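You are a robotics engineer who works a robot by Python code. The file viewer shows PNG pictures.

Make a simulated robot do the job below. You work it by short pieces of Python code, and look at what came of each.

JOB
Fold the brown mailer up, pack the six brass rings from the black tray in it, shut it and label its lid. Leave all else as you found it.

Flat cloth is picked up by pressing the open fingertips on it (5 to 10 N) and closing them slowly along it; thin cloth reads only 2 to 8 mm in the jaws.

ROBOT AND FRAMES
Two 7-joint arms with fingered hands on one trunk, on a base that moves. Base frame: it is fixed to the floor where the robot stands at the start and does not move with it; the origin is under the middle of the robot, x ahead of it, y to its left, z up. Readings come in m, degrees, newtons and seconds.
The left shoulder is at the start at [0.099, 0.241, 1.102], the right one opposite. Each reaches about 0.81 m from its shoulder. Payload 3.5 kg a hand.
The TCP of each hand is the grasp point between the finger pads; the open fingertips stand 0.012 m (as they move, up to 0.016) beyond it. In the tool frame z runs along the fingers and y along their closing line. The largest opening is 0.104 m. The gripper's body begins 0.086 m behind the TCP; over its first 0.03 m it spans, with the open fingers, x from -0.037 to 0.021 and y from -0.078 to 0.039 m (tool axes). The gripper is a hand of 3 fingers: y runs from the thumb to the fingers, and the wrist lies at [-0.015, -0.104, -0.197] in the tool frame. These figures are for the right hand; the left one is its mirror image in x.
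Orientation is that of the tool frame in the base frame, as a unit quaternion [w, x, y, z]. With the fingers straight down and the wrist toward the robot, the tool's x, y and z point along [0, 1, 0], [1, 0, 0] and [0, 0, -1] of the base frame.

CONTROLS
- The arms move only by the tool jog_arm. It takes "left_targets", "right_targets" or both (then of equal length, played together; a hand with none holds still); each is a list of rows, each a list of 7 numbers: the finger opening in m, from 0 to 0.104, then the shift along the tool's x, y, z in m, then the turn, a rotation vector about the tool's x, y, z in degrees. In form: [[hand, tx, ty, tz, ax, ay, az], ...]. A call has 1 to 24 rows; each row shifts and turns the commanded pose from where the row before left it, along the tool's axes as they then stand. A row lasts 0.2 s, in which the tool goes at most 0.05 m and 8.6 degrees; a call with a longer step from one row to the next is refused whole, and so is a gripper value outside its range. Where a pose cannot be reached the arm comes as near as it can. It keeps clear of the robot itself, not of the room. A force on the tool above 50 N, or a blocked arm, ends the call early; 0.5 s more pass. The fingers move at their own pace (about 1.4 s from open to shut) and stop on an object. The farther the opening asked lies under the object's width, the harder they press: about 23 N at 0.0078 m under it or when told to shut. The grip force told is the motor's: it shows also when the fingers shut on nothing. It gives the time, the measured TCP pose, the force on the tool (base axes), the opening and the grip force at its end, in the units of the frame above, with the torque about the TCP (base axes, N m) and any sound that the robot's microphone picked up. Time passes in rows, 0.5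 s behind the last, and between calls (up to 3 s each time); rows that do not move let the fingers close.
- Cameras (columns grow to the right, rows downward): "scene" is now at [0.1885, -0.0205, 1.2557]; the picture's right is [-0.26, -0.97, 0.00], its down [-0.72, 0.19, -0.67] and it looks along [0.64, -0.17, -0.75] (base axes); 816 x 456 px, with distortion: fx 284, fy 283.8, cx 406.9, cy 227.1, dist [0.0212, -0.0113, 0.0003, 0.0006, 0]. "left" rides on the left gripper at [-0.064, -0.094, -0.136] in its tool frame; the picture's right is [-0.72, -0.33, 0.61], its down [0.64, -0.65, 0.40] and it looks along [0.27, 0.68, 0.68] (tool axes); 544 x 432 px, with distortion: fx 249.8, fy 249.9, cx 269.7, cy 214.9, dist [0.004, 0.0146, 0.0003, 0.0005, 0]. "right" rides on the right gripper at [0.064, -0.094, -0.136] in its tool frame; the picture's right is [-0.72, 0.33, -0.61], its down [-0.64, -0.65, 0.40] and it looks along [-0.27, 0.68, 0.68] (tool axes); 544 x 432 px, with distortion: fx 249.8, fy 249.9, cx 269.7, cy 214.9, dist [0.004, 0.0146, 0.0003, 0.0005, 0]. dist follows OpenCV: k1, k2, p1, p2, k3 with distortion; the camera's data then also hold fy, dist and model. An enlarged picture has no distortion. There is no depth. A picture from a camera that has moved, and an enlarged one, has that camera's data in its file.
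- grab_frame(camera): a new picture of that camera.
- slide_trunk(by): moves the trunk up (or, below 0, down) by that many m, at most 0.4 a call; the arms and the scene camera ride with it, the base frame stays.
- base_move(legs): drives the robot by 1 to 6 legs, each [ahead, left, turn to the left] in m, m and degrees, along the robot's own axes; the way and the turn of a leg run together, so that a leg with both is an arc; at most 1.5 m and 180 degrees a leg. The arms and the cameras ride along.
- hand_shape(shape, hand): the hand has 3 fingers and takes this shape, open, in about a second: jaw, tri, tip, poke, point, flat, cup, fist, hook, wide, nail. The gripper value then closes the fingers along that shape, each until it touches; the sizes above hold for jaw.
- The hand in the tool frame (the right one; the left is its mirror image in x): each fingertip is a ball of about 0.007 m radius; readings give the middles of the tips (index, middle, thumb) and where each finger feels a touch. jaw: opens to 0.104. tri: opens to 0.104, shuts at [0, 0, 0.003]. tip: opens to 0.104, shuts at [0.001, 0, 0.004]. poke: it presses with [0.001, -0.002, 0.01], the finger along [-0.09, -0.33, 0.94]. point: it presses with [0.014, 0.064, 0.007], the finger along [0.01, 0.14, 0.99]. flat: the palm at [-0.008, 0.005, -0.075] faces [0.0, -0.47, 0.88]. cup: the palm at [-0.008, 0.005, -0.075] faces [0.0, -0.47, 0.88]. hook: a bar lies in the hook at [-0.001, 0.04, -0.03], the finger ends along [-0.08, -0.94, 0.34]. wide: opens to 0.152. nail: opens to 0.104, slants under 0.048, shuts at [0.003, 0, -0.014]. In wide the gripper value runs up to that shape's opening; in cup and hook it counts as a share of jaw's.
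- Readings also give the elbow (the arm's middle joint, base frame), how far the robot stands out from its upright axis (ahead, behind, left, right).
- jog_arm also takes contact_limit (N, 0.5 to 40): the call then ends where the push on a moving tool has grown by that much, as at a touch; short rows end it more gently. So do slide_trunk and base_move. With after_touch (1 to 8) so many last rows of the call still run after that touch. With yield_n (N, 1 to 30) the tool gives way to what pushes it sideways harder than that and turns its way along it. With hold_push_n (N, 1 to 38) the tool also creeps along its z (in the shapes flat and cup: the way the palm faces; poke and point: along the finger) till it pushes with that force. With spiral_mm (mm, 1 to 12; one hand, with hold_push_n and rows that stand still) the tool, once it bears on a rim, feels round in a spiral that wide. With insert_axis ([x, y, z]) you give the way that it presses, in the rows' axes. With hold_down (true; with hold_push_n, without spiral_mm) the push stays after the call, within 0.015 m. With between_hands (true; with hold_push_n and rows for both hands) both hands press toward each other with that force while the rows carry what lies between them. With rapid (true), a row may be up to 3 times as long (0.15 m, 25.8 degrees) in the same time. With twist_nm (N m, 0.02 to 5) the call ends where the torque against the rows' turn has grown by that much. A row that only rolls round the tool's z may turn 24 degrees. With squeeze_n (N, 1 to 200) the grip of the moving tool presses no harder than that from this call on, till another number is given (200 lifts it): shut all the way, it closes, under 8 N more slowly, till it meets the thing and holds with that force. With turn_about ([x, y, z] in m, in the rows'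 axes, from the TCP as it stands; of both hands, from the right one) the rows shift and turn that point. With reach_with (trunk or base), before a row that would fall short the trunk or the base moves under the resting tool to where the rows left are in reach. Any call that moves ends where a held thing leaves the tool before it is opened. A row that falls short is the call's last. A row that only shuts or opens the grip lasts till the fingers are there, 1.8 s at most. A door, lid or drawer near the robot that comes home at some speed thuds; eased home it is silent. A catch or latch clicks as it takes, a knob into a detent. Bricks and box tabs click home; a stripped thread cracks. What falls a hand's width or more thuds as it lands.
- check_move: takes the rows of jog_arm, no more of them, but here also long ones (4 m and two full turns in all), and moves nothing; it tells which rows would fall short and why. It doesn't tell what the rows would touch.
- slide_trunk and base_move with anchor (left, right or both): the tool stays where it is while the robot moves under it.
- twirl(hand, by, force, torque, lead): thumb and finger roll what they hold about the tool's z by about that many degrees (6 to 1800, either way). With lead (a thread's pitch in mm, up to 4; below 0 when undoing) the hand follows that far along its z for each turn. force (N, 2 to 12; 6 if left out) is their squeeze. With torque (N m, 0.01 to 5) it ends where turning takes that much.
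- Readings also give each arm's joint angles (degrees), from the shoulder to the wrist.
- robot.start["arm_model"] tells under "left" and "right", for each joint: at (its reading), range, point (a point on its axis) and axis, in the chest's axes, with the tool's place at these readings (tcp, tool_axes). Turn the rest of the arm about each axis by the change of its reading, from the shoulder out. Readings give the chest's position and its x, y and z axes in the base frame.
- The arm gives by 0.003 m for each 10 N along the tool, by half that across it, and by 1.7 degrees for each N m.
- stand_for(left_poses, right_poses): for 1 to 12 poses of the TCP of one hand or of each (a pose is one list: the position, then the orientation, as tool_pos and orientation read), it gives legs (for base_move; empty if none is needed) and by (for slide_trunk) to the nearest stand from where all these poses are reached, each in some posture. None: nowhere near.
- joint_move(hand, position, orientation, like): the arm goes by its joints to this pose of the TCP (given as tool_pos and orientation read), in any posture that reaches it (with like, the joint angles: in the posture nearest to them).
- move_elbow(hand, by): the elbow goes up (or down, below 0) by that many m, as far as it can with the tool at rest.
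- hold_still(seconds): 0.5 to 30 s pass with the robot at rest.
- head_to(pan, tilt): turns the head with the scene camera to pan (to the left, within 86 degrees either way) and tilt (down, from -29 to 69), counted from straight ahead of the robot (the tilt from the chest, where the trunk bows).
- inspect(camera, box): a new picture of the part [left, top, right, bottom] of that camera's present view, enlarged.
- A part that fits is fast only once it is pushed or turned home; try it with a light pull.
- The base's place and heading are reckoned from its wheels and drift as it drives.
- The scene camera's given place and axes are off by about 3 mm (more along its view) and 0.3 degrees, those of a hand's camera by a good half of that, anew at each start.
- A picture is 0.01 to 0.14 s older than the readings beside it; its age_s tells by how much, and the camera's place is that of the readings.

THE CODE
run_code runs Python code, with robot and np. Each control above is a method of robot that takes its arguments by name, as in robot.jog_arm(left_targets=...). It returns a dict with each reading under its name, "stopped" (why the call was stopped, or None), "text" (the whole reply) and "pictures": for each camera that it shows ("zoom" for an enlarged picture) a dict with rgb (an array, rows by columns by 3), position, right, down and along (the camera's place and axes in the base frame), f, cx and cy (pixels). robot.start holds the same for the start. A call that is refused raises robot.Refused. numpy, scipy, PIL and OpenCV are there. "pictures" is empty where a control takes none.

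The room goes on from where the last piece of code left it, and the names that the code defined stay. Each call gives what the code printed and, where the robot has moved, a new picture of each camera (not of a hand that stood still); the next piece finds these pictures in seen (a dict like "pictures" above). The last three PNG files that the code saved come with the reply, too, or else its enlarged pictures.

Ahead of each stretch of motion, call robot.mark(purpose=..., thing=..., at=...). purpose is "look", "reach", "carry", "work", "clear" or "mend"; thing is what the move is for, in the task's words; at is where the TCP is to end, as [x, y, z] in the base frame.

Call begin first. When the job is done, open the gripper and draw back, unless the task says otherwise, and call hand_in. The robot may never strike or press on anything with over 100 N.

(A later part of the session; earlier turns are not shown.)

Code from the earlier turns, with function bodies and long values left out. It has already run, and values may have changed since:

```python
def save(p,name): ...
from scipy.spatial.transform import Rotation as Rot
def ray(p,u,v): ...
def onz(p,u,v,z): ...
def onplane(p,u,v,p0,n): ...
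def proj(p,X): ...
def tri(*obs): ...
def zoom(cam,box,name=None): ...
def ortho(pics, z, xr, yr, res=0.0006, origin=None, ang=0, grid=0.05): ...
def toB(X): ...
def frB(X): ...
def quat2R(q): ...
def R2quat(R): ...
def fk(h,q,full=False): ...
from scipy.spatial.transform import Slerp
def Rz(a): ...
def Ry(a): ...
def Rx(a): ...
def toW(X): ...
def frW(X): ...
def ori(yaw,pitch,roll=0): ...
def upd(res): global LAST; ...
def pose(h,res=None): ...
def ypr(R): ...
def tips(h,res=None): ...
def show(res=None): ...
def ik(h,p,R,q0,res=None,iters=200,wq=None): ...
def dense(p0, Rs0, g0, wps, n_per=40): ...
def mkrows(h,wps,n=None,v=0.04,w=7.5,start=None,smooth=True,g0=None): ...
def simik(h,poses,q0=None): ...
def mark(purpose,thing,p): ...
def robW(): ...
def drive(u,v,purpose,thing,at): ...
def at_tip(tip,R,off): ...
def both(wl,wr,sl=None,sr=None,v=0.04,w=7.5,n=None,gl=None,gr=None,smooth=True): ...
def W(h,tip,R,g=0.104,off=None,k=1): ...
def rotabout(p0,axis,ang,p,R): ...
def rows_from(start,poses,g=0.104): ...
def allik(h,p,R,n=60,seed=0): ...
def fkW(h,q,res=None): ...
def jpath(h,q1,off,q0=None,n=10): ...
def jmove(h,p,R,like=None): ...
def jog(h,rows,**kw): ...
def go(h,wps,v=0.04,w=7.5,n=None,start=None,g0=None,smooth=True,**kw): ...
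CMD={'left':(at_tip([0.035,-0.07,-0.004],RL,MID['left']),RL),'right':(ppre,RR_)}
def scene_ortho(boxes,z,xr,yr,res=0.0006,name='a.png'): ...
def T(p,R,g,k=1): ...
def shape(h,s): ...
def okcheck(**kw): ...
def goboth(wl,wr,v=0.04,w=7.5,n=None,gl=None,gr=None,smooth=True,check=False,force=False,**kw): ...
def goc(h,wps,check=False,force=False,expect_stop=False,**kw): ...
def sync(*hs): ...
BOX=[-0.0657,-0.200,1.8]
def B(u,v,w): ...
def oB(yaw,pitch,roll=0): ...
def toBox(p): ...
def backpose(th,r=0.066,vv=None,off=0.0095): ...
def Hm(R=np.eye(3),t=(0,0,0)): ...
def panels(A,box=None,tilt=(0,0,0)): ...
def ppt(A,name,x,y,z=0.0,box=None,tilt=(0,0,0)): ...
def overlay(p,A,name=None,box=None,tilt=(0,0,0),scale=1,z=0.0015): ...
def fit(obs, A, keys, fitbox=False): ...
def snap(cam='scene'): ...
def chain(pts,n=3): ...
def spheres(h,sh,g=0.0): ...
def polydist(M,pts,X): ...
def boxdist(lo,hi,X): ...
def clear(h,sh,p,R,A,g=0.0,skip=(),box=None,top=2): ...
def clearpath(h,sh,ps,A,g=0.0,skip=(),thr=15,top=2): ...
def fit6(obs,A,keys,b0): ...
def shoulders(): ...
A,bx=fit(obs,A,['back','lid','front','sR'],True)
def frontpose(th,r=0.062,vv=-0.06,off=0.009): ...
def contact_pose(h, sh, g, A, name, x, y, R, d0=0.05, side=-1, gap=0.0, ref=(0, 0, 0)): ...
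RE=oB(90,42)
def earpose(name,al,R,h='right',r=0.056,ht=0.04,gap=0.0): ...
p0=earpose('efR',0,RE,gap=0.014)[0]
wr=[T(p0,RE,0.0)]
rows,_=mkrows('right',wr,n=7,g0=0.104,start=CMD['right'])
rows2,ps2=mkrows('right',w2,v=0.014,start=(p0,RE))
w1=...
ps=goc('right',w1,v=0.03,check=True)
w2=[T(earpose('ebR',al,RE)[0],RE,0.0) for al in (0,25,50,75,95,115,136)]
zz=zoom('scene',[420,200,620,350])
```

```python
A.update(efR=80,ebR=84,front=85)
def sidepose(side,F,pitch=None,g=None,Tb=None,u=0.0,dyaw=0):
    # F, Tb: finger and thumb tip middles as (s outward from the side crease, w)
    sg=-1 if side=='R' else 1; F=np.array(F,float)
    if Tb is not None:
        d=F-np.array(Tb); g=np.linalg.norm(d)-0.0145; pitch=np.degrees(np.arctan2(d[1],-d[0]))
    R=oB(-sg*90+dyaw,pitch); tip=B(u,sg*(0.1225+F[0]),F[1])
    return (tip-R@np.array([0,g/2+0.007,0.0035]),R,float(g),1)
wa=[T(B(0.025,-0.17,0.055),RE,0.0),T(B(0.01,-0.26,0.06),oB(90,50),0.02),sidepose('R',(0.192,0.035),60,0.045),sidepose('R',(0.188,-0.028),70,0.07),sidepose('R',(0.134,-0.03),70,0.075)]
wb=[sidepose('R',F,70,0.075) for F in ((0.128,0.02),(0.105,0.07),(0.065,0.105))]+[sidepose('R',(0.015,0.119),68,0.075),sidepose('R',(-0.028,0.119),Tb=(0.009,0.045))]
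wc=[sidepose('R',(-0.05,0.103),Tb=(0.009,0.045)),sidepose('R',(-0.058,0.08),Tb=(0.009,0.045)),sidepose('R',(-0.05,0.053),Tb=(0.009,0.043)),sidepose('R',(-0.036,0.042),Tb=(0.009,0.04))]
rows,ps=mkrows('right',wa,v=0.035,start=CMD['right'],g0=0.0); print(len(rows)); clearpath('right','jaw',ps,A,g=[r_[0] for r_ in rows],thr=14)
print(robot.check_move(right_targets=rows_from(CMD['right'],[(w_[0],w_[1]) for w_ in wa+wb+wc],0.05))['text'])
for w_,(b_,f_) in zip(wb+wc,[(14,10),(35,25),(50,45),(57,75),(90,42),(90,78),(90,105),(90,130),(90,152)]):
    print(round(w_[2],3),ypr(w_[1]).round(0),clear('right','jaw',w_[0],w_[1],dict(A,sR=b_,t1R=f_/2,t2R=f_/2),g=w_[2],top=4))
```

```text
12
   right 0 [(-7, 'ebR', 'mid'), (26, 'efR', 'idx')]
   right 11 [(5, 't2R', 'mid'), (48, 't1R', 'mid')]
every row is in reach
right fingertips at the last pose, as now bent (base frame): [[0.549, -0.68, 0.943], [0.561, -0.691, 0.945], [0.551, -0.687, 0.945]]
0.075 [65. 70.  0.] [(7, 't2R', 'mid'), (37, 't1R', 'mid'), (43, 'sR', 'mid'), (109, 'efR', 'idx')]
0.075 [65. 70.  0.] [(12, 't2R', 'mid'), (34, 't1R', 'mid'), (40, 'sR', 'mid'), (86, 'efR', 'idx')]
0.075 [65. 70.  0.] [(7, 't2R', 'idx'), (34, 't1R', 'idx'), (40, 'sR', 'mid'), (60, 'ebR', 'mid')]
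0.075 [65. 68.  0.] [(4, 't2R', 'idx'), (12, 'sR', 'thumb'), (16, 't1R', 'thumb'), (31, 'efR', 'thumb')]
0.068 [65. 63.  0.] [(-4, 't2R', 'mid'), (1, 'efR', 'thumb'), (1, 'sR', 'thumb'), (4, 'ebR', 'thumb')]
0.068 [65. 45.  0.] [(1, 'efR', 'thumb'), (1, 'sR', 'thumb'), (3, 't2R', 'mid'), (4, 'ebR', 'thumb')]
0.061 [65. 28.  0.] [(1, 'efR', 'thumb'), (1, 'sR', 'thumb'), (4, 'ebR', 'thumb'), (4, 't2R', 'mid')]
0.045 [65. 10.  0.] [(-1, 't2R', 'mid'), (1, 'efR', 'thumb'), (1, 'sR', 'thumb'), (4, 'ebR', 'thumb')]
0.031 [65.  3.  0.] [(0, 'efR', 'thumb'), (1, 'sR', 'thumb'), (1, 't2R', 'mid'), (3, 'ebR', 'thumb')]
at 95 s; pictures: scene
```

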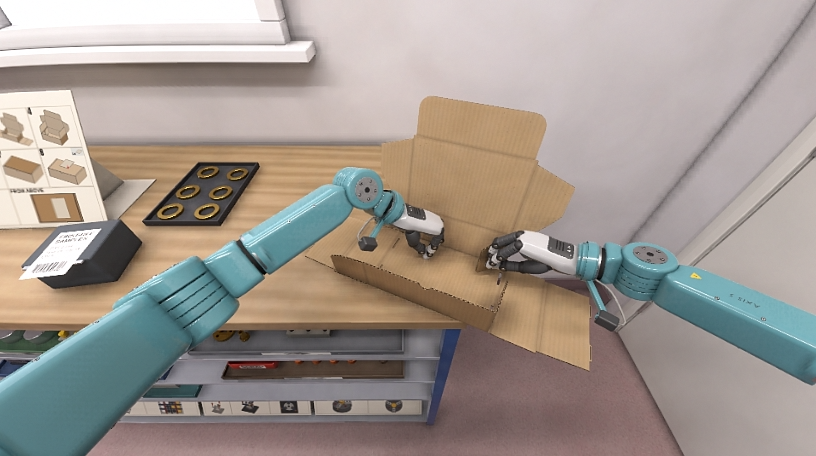

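```python
_mk=mkrows
def mkrows(h,wps,**kw):
    rows,ps=_mk(h,wps,**kw); g0=kw.get('g0'); last=wps[0][2] if g0 is None else g0; gend=rows[-1][0]
    for i,r_ in enumerate(rows):
        if abs(r_[0]-gend)<0.0035 and abs(last-gend)>=0.0035: r_[0]=gend
        if abs(r_[0]-last)<0.0035 and not (i==len(rows)-1 and abs(gend-last)>=0.002): r_[0]=last
        last=r_[0]
    return rows,ps
mark('reach','right side wall of the brown mailer',wa[-1][0])
goc('right',wa,v=0.035,g0=0.0)
mark('work','right side wall of the brown mailer',wb[3][0])
goc('right',wb[:4],v=0.018,g0=0.075); show()
zz=zoom('scene',[420,190,660,370],'a.png')
```

```text
t 101.0 stopped None []
left p [ 0.019  -0.2237  0.0074] ypr [-80.1   6.2   0.6] F [-0.3  3.3 25. ] w 0.0003 22.9 jaw q [63.1, 10.3, -59.0, 69.8, 75.0, -61.8, -37.1]
   tips [[0.0128, -0.2224, 0.0052], [0.0292, -0.2226, 0.0057], [0.0212, -0.2241, 0.0074]] []
right p [-0.0959 -0.3868  0.0762] ypr [64.7 68.3  0.3] F [-0.4 -0.7 -0.8] w 0.0749 0.0 jaw q [13.8, 62.6, -38.5, 97.0, 7.3, 54.4, 47.0]
   tips [[-0.0927, -0.3658, 0.1172], [-0.0774, -0.3738, 0.1173], [-0.1026, -0.4, 0.0321]] [('right_touch', [[0.0095, 0.0487, 0.0109], None, None])]
at 101 s; pictures: scene, right, a.png
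```

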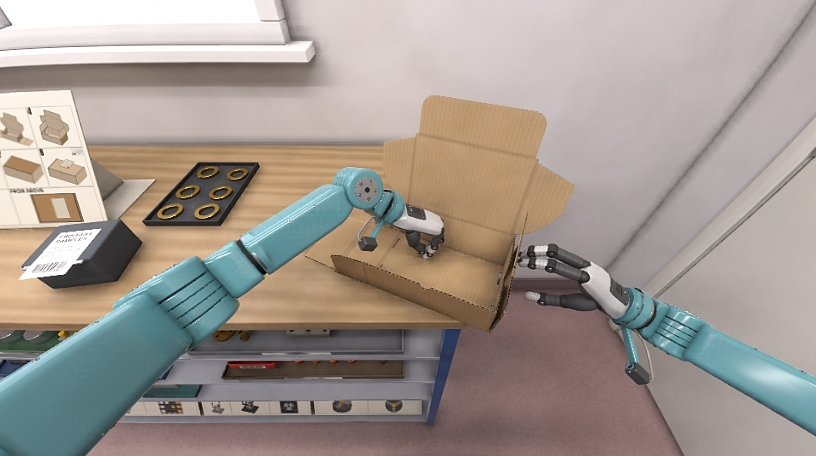

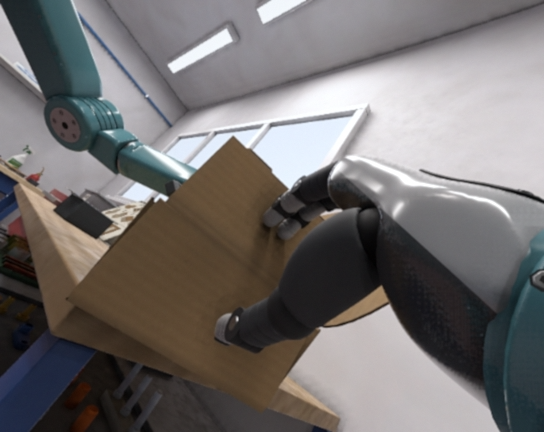

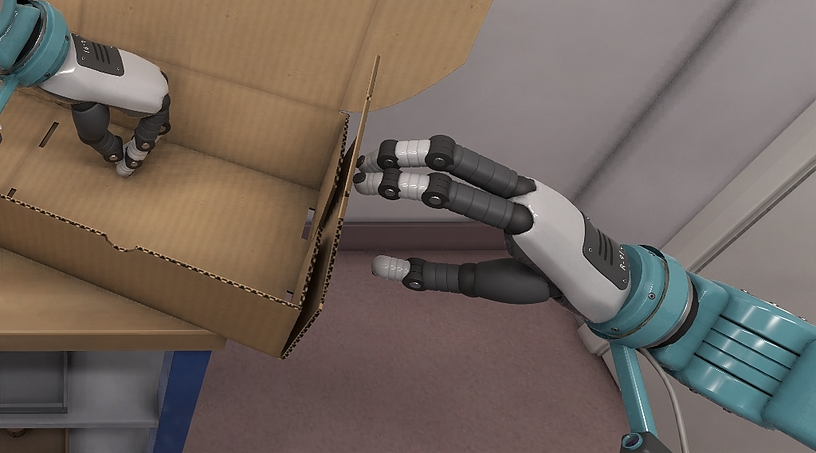

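```python
mark('work','right side wall of the brown mailer',wc[2][0])
goc('right',wb[4:]+wc[:3],v=0.012,w=5,g0=0.075); show()
zz=zoom('scene',[420,200,620,350],'a.png'); zoom('left',[220,0,460,190],'b.png')
```

```text
t 104.4 stopped None []
left p [ 0.0189 -0.2235  0.0075] ypr [-80.    6.2   0.7] F [ 2.7  1.5 25.8] w 0.0003 22.8 jaw q [63.0, 10.2, -59.0, 69.5, 75.0, -61.6, -37.3]
   tips [[0.0127, -0.2222, 0.0053], [0.0293, -0.2233, 0.006], [0.0211, -0.2239, 0.0075]] []
right p [-0.0684 -0.334   0.0615] ypr [64.2 11.9 -0.5] F [-2.2 -0.1 22.5] w 0.0571 4.8 jaw q [107.1, 59.4, -122.1, 116.4, -77.4, 19.5, 157.5]
   tips [[-0.0579, -0.2988, 0.0652], [-0.0416, -0.3045, 0.0661], [-0.0833, -0.3648, 0.0509]] [('right_touch', [[0.0091, 0.0372, 0.0107], [-0.0109, 0.0369, 0.0101], [-0.0003, -0.0298, 0.0049]])]
at 104 s; pictures: scene, right, a.png, b.png
```

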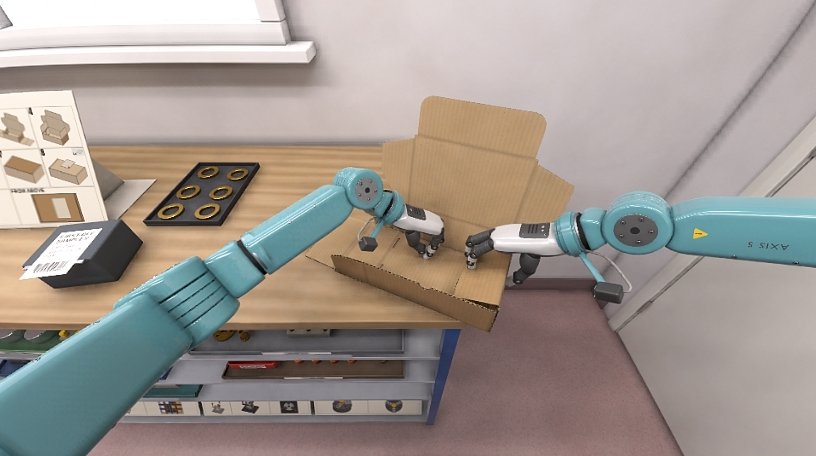

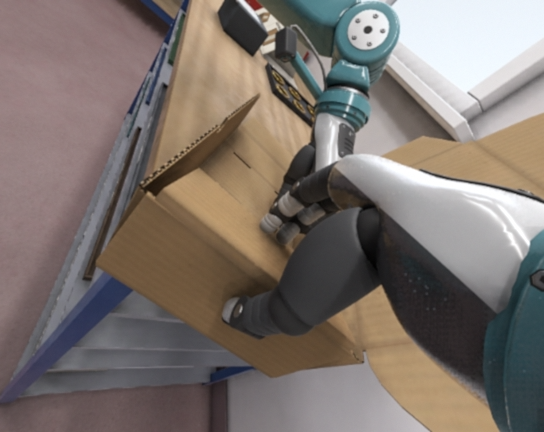

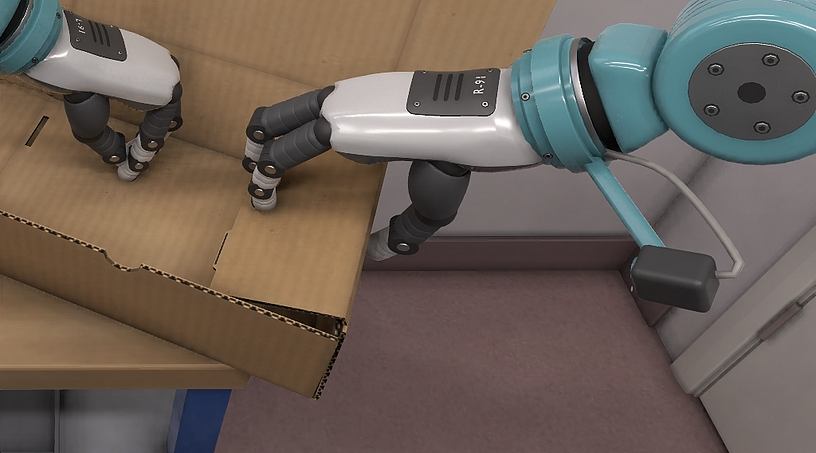

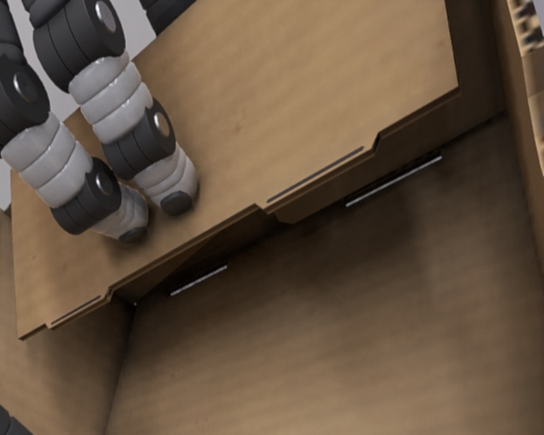

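```python
print([toBox(t).round(4) for t in tips('right')])
z1=zoom('scene',[440,265,530,340],'a.png'); z2=zoom('left',[200,20,440,230],'b.png'); z3=zoom('right',[70,130,390,400],'c.png')
```

```text
[array([-0.0025, -0.0634,  0.0662]), array([ 0.0146, -0.0617,  0.0671]), array([ 0.0027, -0.134 ,  0.0519])]
at 104 s; pictures: a.png, b.png, c.png
```

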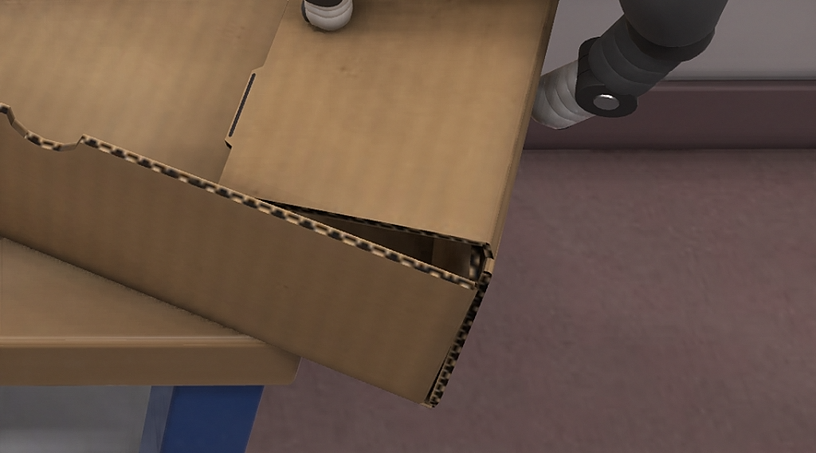

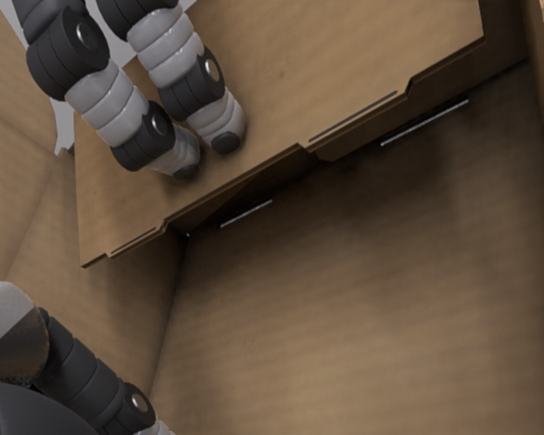

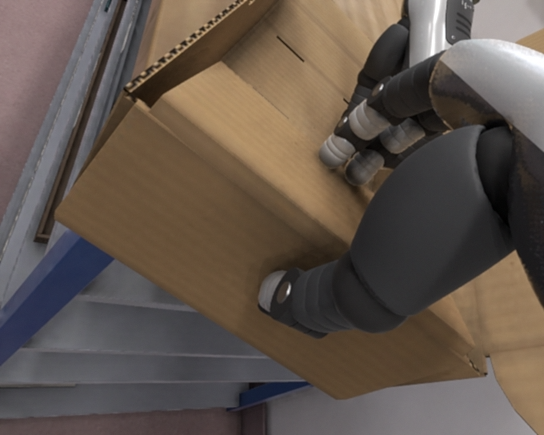

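```python
A.update(sR=90,t1R=55,t2R=57,efR=98,ebR=98)
obs=[(z2,484,37,'t2R',-.073,-.0755,-.0015),(z2,81,265,'t2R',.0725,-.0755,-.0015),(z1,492,259,'sR',-.08,-.078,0),(z1,433,404,'sR',-.08,0,0),(z1,477,287,'front',-.077,-.1195,0),(z1,483,243,'t2R',-.076,0,-.0015),
(z3,222,62,'t2R',-.073,-.0755,-.0015),(z3,55,217,'sR',-.08,0,-.0015),(z3,337,399,'sR',.0795,0,-.0015),(z3,487,375,'sR',.0795,-.078,-.0015),(z3,139,100,'sR',-.08,-.078,-.0015),(z3,128,90,'front',-.077,-.1195,0),(z2,62,150,'back',.0775,-.1195,0)]
AA,bx,tl=fit6(obs,A,['sR','t1R','t2R','front','back'],BOX)
overlay(z1,AA,'a.png',box=bx,tilt=tl,z=0); overlay(z2,AA,'b.png',box=bx,tilt=tl,z=0,scale=2); overlay(z3,AA,'c.png',box=bx,tilt=tl,z=0,scale=2)
```

```text
{'u': -27.6, 'v': -246.9, 'ang': -25.9, 'pitch': 0.7, 'roll': 0.7, 'dz': 4.0, 'sR': 90.6, 't1R': 58.1, 't2R': 55.7, 'front': 84.4, 'back': 71.8} [-0.9, -2.3, 3.5, 0.3, 3.8, 13.2, -0.3, 6.5, 3.4, 5.5, -3.2, -2.3, 5.1, 4.6, 6.6, -2.5, 6.4, 5.3, -10.1, -4.5, 10.4, 4.3, 8.1, -4.0, -5.8, -2.4]
at 104 s; pictures: a.png, b.png, c.png
```

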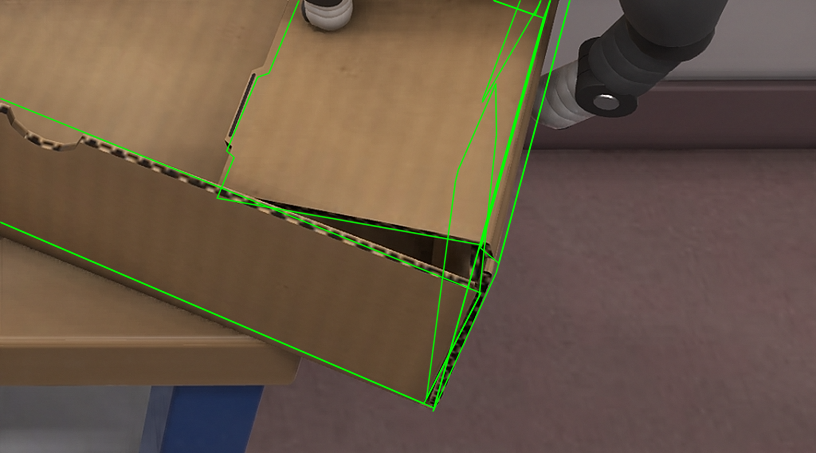

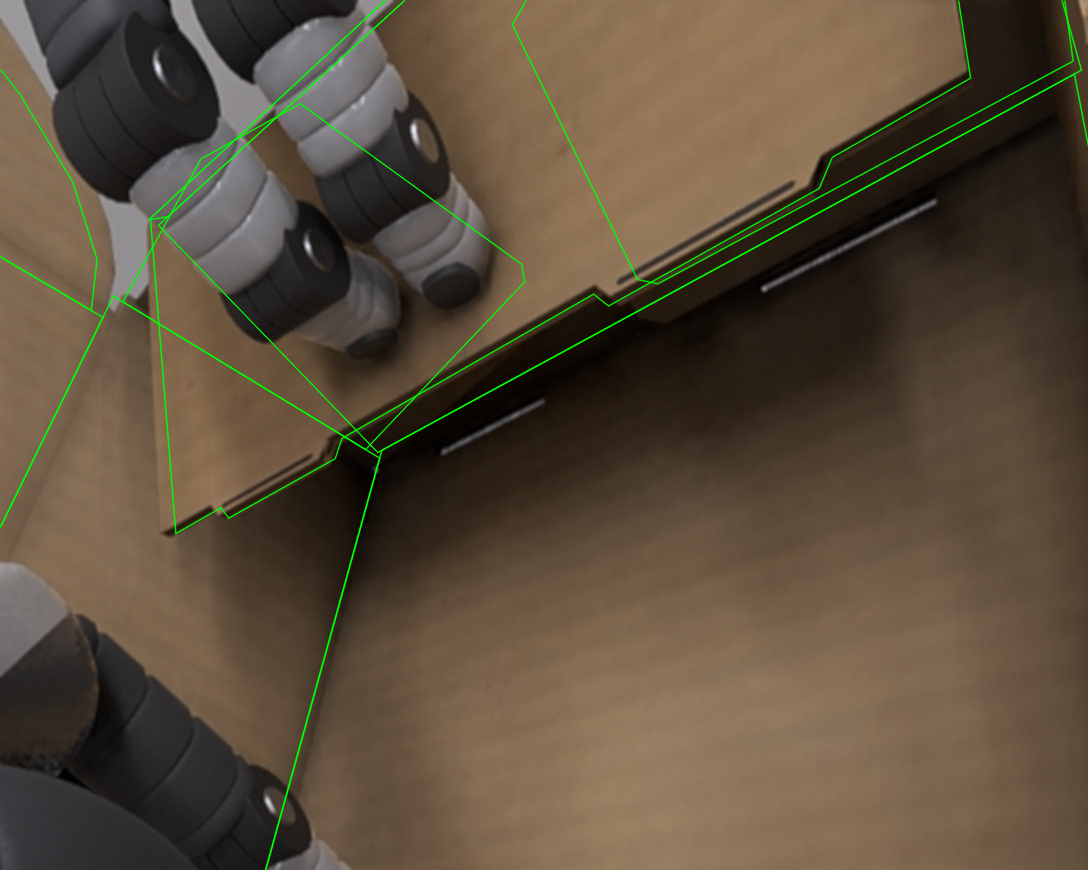

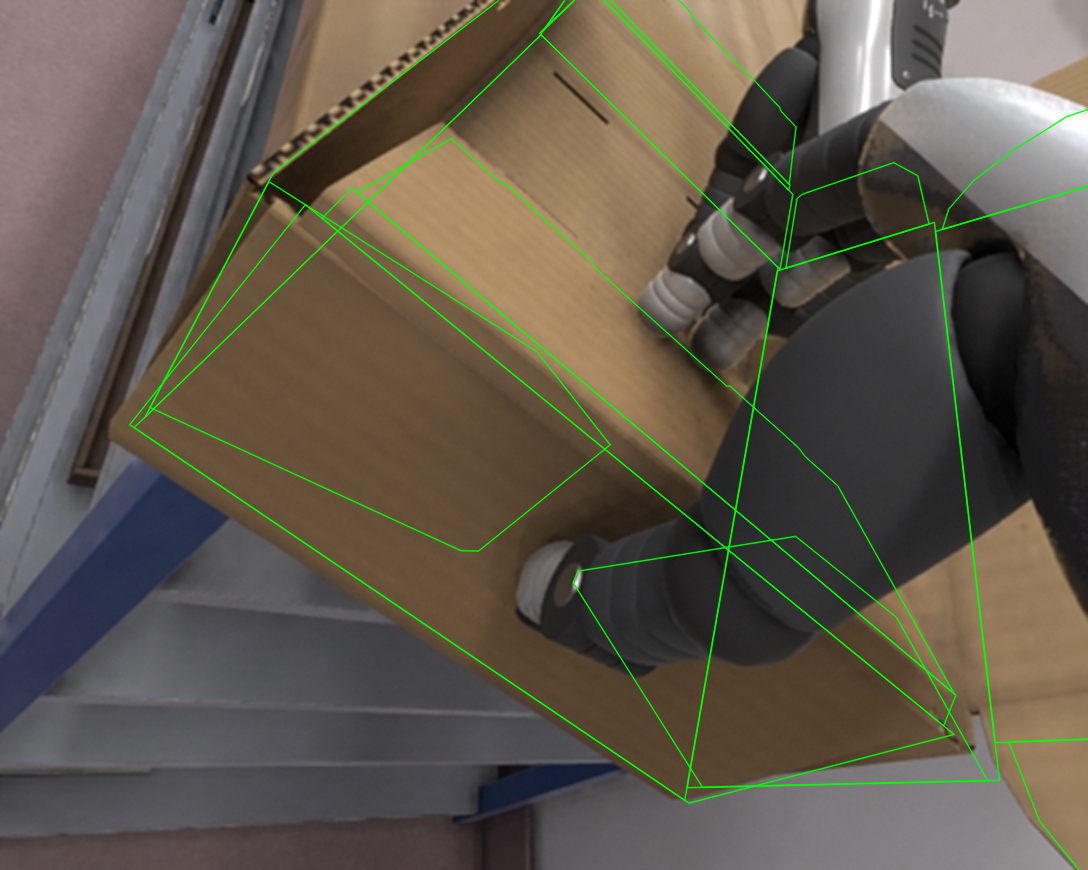

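```python
w_=sidepose('R',(-0.055,0.083),Tb=(0.0145,0.047)); print(w_[2],ypr(w_[1]))
mark('mend','right side wall of the brown mailer',w_[0])
goc('right',[w_],v=0.01,w=6,g0=wc[2][2]); show(); print([toBox(t).round(4) for t in tips('right')])
z1=zoom('scene',[440,265,530,340],'a.png'); z2=zoom('left',[200,20,440,230],'b.png'); z3=zoom('right',[70,130,390,400],'c.png')
```

```text
0.06377036476214994 [64.7    27.3835  0.    ]
t 105.6 stopped None []
left p [ 0.0189 -0.2237  0.0074] ypr [-80.1   6.1   0.6] F [-0.7  3.7 25.6] w 0.0003 23.1 jaw q [63.1, 10.3, -59.0, 69.8, 75.0, -61.8, -37.0]
   tips [[0.0127, -0.2224, 0.0052], [0.0288, -0.2228, 0.0054], [0.0211, -0.2241, 0.0074]] []
right p [-0.0701 -0.3372  0.0659] ypr [64.5 27.5  0.1] F [ 0.6 -0.1  1. ] w 0.0642 0.0 jaw q [79.9, 69.1, -97.2, 115.5, -47.1, 16.8, 116.1]
   tips [[-0.0596, -0.3015, 0.0809], [-0.0452, -0.3084, 0.0814], [-0.0841, -0.3691, 0.0446]] [('right_touch', [None, [-0.0137, 0.0381, 0.0115], None])]
[array([-0.0029, -0.0667,  0.0819]), array([ 0.0131, -0.0668,  0.0824]), array([ 0.0039, -0.1382,  0.0456])]
at 106 s; pictures: scene, right, a.png, b.png, c.png
```

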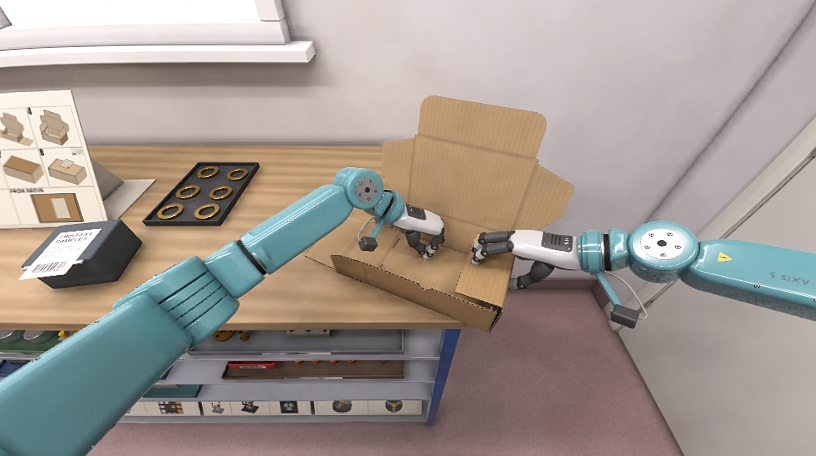

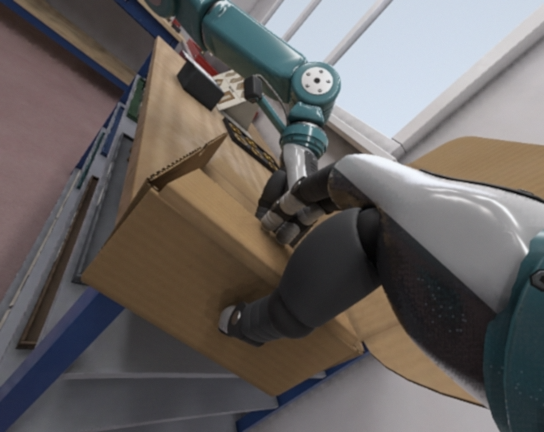

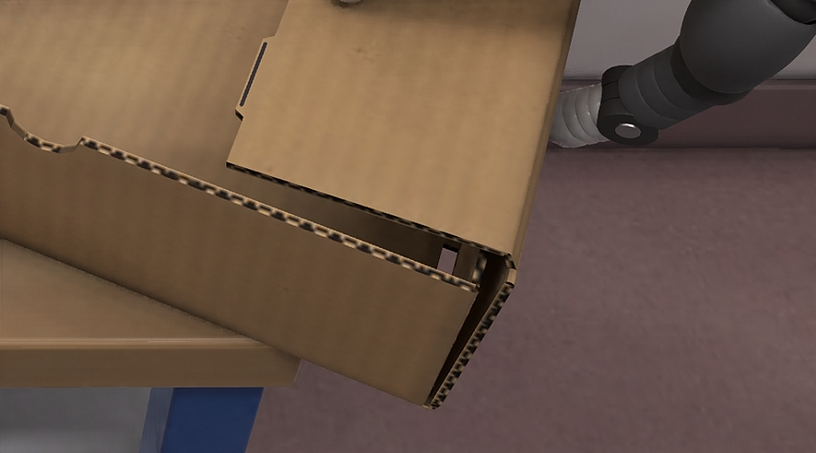

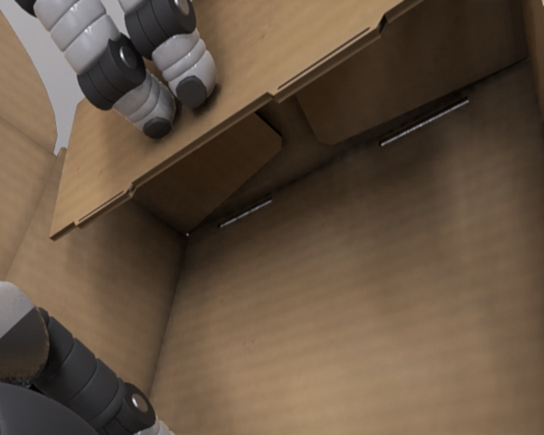

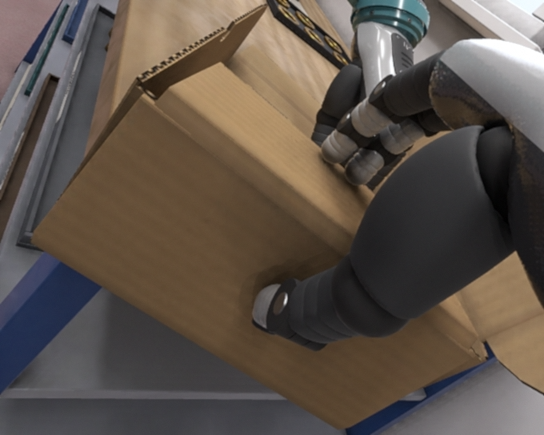

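```python
wc=[sidepose('R',(-0.053,0.068),Tb=(0.014,0.045)),sidepose('R',(-0.046,0.052),Tb=(0.014,0.040)),sidepose('R',(-0.033,0.043),Tb=(0.013,0.035))]
print([(round(w_[2],3),ypr(w_[1]).round(0)) for w_ in wc])
mark('work','right side wall of the brown mailer',wc[-1][0])
goc('right',wc,v=0.005,w=3,g0=w_[2],contact_limit=9,expect_stop=True); show(); print([toBox(t).round(4) for t in tips('right')])
z1=zoom('scene',[440,265,530,340],'a.png'); z2=zoom('left',[200,20,440,230],'b.png')
```

```text
[(0.056, array([65., 19., -0.])), (0.047, array([65., 11.,  0.])), (0.032, array([65., 10.,  0.]))]
t 107.9 stopped stopped in row 8 (right hand): the force on the tool changed by as much as was asked; the commanded pose now lies on the row's line, as far along as the tool got []
left p [ 0.0189 -0.2238  0.0074] ypr [-80.1   6.1   0.6] F [-0.3  2.5 25.3] w 0.0003 22.8 jaw q [63.1, 10.3, -59.0, 69.8, 75.0, -61.8, -37.1]
   tips [[0.0127, -0.2225, 0.0052], [0.0288, -0.2229, 0.0054], [0.0212, -0.2242, 0.0074]] []
right p [-0.0713 -0.3381  0.0496] ypr [64.6 11.4  0. ] F [-0.4 -0.1  3.6] w 0.0474 5.3 jaw q [106.1, 59.7, -122.7, 115.8, -75.6, 19.4, 154.5]
   tips [[-0.0635, -0.3069, 0.0516], [-0.0475, -0.313, 0.0522], [-0.0838, -0.3641, 0.0409]] [('right_touch', [[0.006, 0.027, 0.0081], [-0.0136, 0.0306, 0.0111], [-0.0002, -0.0238, 0.0038]])]
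[array([-0.0041, -0.0732,  0.0526]), array([ 0.0129, -0.0719,  0.0532]), array([ 0.002 , -0.1336,  0.0419])]
at 108 s; pictures: scene, right, a.png, b.png
```

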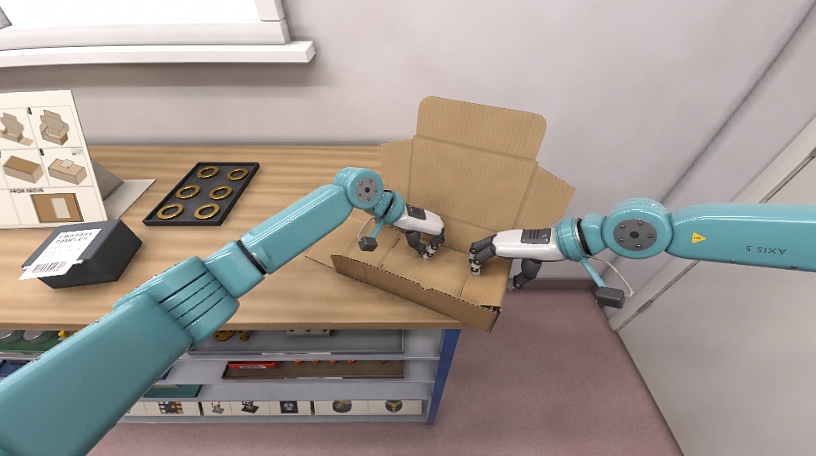

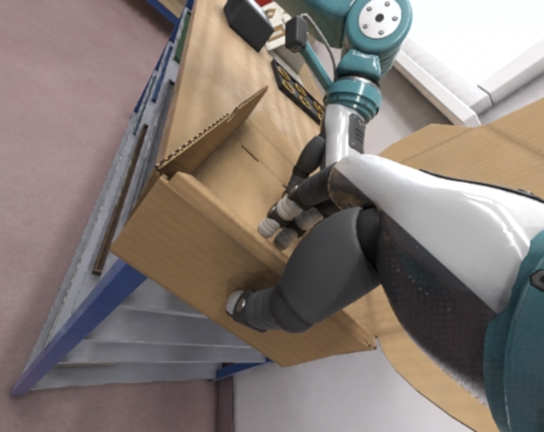

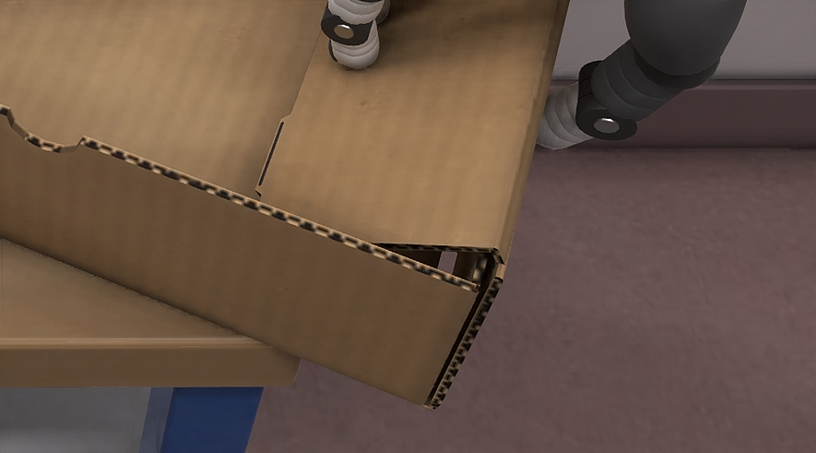

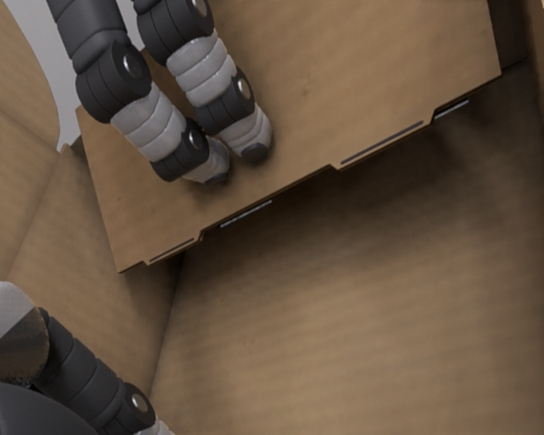

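```python
z1=zoom('right',[315,290,415,380],'a.png'); z2=zoom('left',[195,50,295,150],'b.png'); z3=zoom('right',[125,140,225,230],'c.png')
```

```text
at 108 s; pictures: a.png, b.png, c.png
```

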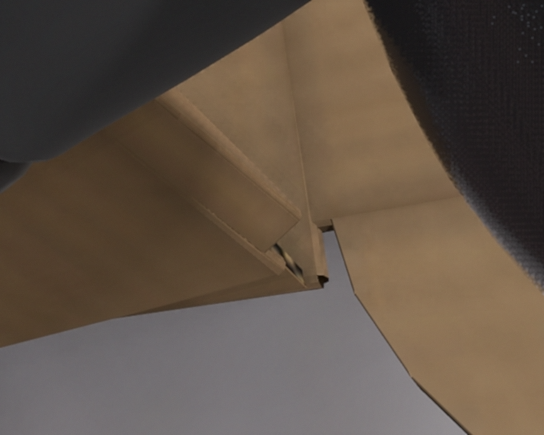

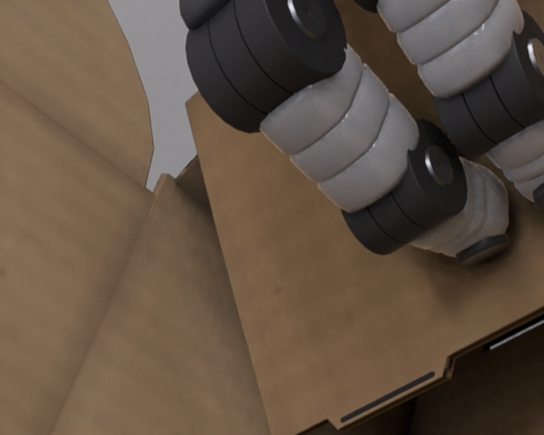

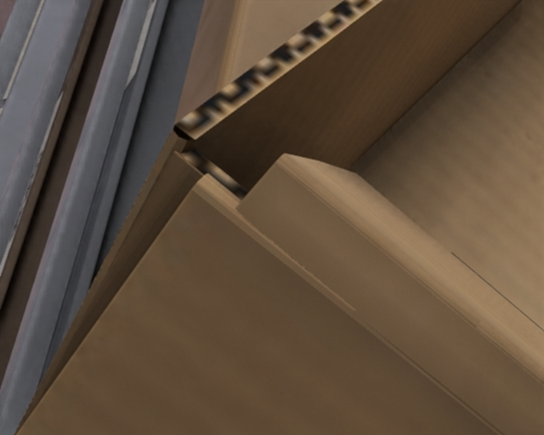

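```python
zs1=zoom('scene',[440,265,530,340]); zs2=zoom('scene',[480,195,580,270],'a.png')
print('front wall top R',toBox(tri((zs1,477,288),(z3,183,133))[0]),tri((zs1,477,288),(z3,183,133))[1])
print('outer top front',toBox(tri((zs1,502,281),(z3,206,174))[0]),tri((zs1,502,281),(z3,206,174))[1])
print('strip low front',toBox(tri((zs1,506,263),(z3,238,206))[0]),tri((zs1,506,263),(z3,238,206))[1])
print('strip top front',toBox(tri((zs1,499,248),(z3,283,154))[0]),tri((zs1,499,248),(z3,283,154))[1])
print('strip top back',toBox(tri((z2,190,98),(z1,300,218))[0]),tri((z2,190,98),(z1,300,218))[1])
print('back wall top',toBox(tri((z2,165,175),(z1,321,280))[0]),tri((z2,165,175),(z1,321,280))[1])
print('lid corner',toBox(tri((z2,152,192),(z1,321,230))[0]),tri((z2,152,192),(z1,321,230))[1])
s=snap(); zl=zoom('left',[200,20,440,230])
print('inner front low',toBox(tri((zl,500,75),(z3,357,175))[0]),tri((zl,500,75),(z3,357,175))[1])
zz=zoom('scene',[370,85,600,250]); 
overlay(zz,dict(A,back=77),'b.png')
```

```text
front wall top R [ 0.6282 -0.1528  0.9825] [0.0014, 0.0014]
outer top front [ 0.6318 -0.1583  0.9841] [0.0007, 0.0007]
strip low front [ 0.6365 -0.1591  0.9842] [0.0014, 0.0014]
strip top front [ 0.6367 -0.1559  0.9902] [0.0012, 0.0012]
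strip top back [ 0.7871 -0.1764  0.9875] [0.001, 0.001]
back wall top [ 0.8047 -0.1764  0.9795] [0.0006, 0.0006]
lid corner [ 0.8057 -0.1693  0.9806] [0.0007, 0.0007]
inner front low [ 0.6479 -0.0933  0.9431] [0.0008, 0.0008]
at 108 s; pictures: a.png, b.png
```

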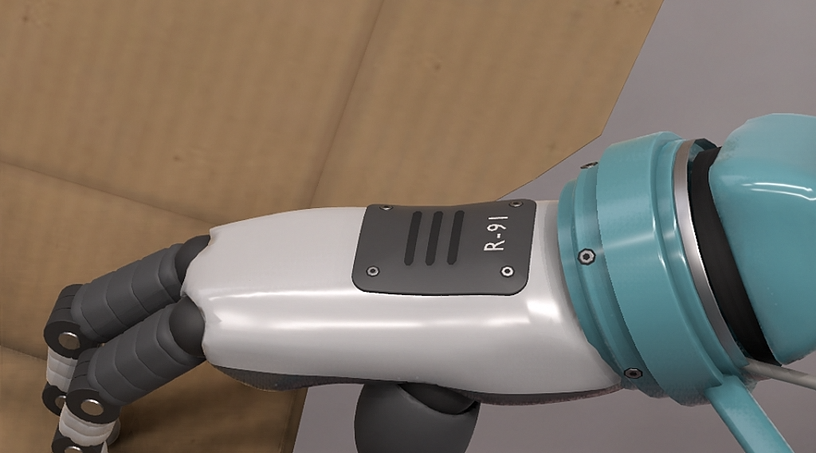

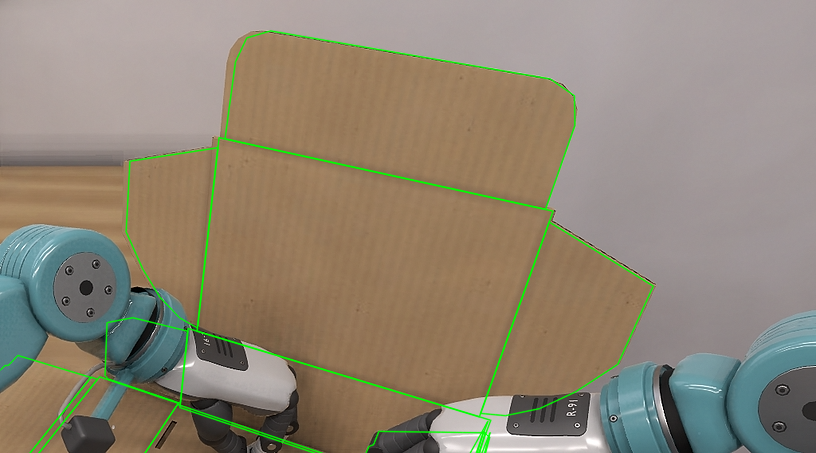

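```python
def tb(*o):
    X,e=tri(*o); return toBox(toW(X)).round(4),e
print('front wall top R',tb((zs1,477,288),(z3,183,133)))
print('outer top front',tb((zs1,502,281),(z3,206,174)))
print('strip low front',tb((zs1,506,263),(z3,238,206)))
print('strip top front',tb((zs1,499,248),(z3,283,154)))
print('strip top back',tb((z2,190,98),(z1,300,218)))
print('back wall top',tb((z2,165,175),(z1,321,280)))
print('lid corner',tb((z2,152,192),(z1,321,230)))
print('inner front low',tb((zl,500,75),(z3,357,175)))
sr=snap('right'); print('outer bottom front',tb((zs1,433,407),(sr,111,250)))
```

```text
front wall top R (array([-0.0831, -0.1226,  0.077 ]), [0.0014, 0.0014])
outer top front (array([-0.0788, -0.1276,  0.0786]), [0.0007, 0.0007])
strip low front (array([-0.0741, -0.1277,  0.0787]), [0.0014, 0.0014])
strip top front (array([-0.0743, -0.1245,  0.0847]), [0.0012, 0.0012])
strip top back (array([ 0.0775, -0.1244,  0.082 ]), [0.001, 0.001])
back wall top (array([ 0.0949, -0.122 ,  0.074 ]), [0.0006, 0.0006])
lid corner (array([ 0.0949, -0.1149,  0.0751]), [0.0007, 0.0007])
inner front low (array([-0.0717, -0.061 ,  0.0376]), [0.0008, 0.0008])
outer bottom front (array([-0.0772, -0.1258,  0.0002]), [0.0013, 0.0013])
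at 108 s; pictures: none, as the robot has not moved
```

```python
sync('right')
wc=[sidepose('R',(-0.043,0.047),Tb=(0.012,0.038)),sidepose('R',(-0.034,0.042),Tb=(0.012,0.034))]
print([(round(w_[2],3),ypr(w_[1]).round(0)) for w_ in wc])
mark('work','right side wall of the brown mailer',wc[-1][0])
goc('right',wc,v=0.003,w=3,g0=0.047,contact_limit=16,expect_stop=True); show(); print([toBox(t).round(4) for t in tips('right')])
z1=zoom('scene',[440,265,530,340],'a.png'); z2=zoom('left',[200,20,440,230],'b.png'); z3=zoom('right',[315,290,415,380],'c.png')
```

```text
[(0.041, array([65.,  9.,  0.])), (0.032, array([65., 10.,  0.]))]
t 109.2 stopped None []
left p [ 0.0188 -0.2238  0.0074] ypr [-80.1   6.2   0.5] F [ 0.   1.9 26.1] w 0.0003 22.5 jaw q [63.0, 10.2, -59.0, 69.7, 75.0, -61.7, -37.1]
   tips [[0.0126, -0.2225, 0.0052], [0.0284, -0.224, 0.0053], [0.0211, -0.2242, 0.0074]] []
right p [-0.0745 -0.3413  0.046 ] ypr [64.4  9.8 -0.2] F [ 3.4  3.4 13.6] w 0.0481 5.4 jaw q [107.4, 59.1, -124.4, 116.2, -78.5, 19.6, 157.9]
   tips [[-0.0657, -0.3095, 0.0469], [-0.0487, -0.3147, 0.0487], [-0.0855, -0.3654, 0.0388]] [('right_touch', [[0.0063, 0.0289, 0.0076], [-0.0134, 0.0325, 0.0115], [0.0001, -0.0211, 0.0038]])]
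[array([-0.005 , -0.0765,  0.0479]), array([ 0.0126, -0.0738,  0.0497]), array([ 0.001 , -0.1355,  0.0398])]
at 109 s; pictures: scene, right, a.png, b.png, c.png
```

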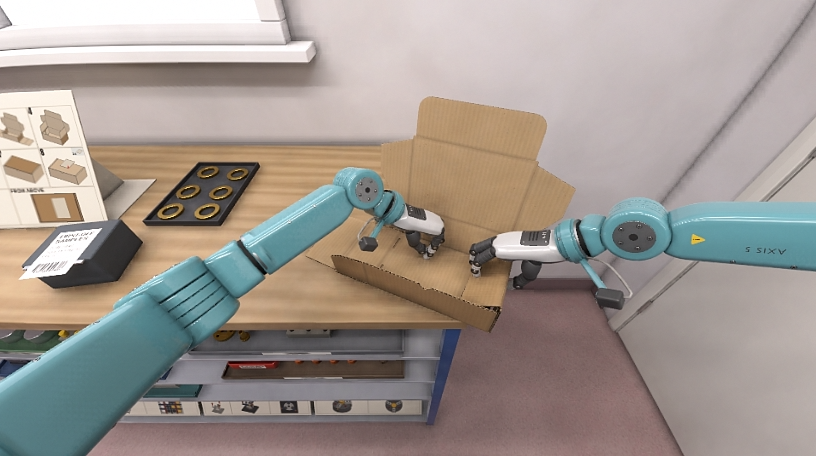

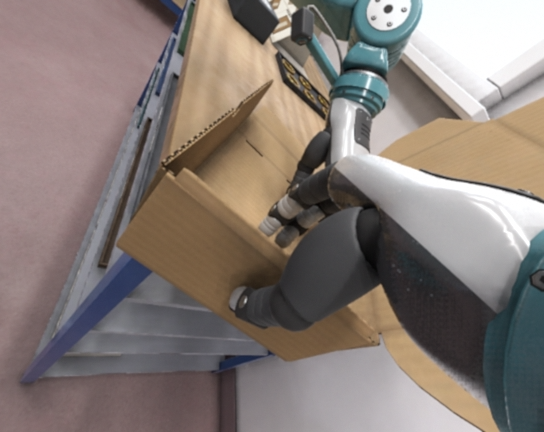

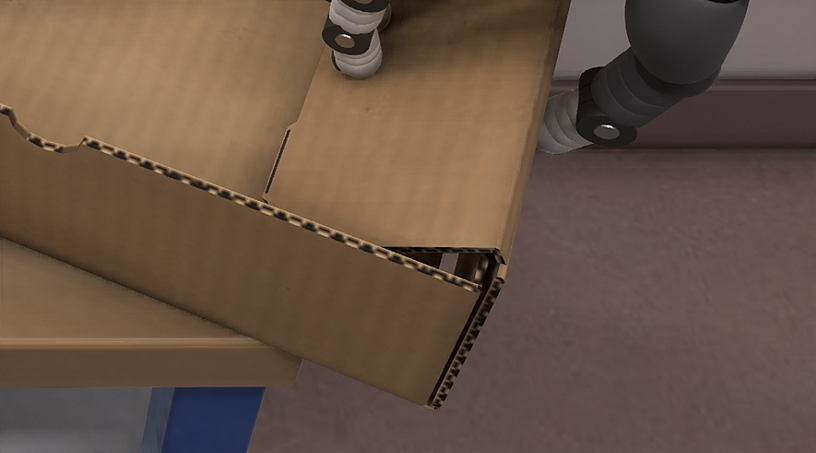

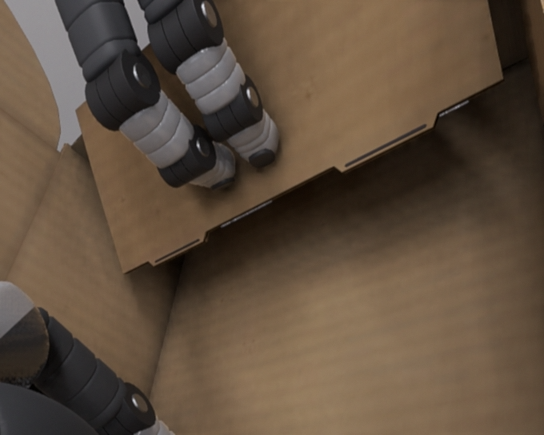

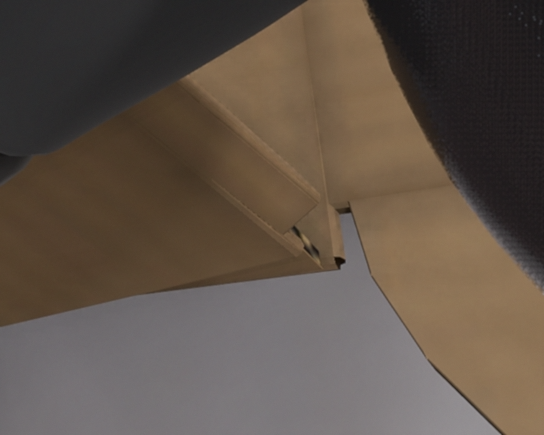

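```python
BOX[:]=[-0.0275,-0.2445,-25.3]; A.update(back=79,lid=-2,sR=88,t1R=30,t2R=92,efR=89,ebR=89,front=85)
def frame_yz(y,z):
    z=np.array(z,float); z/=np.linalg.norm(z); y=np.array(y,float); y-=z*(y@z); y/=np.linalg.norm(y); return np.column_stack([np.cross(y,z),y,z])
def leftear(back,bend=13,gam=22,r=0.030,ht=0.046,extra=0):
    M=panels(dict(A,back=back,ebL=bend))['ebL'][0]; p=(M@[ht,r,0,1])[:3]
    M2=panels(dict(A,back=back+extra,ebL=bend))['ebL'][0][:3,:3]
    z=M2@[-np.sin(np.radians(gam)),-np.cos(np.radians(gam)),0]; R=frame_yz(-M2[:,2],z); return p-R@[0,0,0.003],R
pE,RE_L=leftear(79,bend=0)[0],leftear(79)[1]
print(toBox(pE),toBox(pE+RE_L@[0.015,-0.104,-0.197]))
p0=pose('left')[0]; sync('left'); CMD['left']=(p0+[0,0,-0.008],CMD['left'][1])
Rmid=Slerp([0,1],Rot.from_matrix([CMD['left'][1],RE_L]))([0.15,0.6]).as_matrix()
wl=[T(p0+[0,0,0.02],CMD['left'][1],0.0,k=1.5),T(B(0.02,0.10,0.06),Rmid[0],0.0),T(B(0.04,0.21,0.075),Rmid[1],0.03),T(pE-RE_L[:,2]*0.07+Rz(BOX[2])@[0.013,0,0],RE_L,0.04),T(pE,RE_L,0.03,k=1.5)]
ps=goc('left',wl,g0=0.0,check=True); rows,_=mkrows('left',wl,g0=0.0,start=CMD['left']); clearpath('left','jaw',ps,A,g=[r_[0] for r_ in rows],thr=14,top=3)
p2,R2=leftear(88,extra=6); print(robot.check_move(left_targets=rows+rows_from((pE,RE_L),[(p2,R2)],0.0))['text'][:200])
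```

```text
[0.087  0.1523 0.0448] [-0.0426  0.3123  0.131 ]
17 rows True
   left 16 [(13, 'ebL', 'thumb'), (24, 'back', 'thumb'), (26, 'bench', 'mid')]
every row is in reach
left fingertips at the last pose, as now bent (base frame): [[0.75, -0.508, 0.948], [0.757, -0.504, 0.933], [0.755, -0.505, 0.941]]
at 109 s; pictures: scene
```

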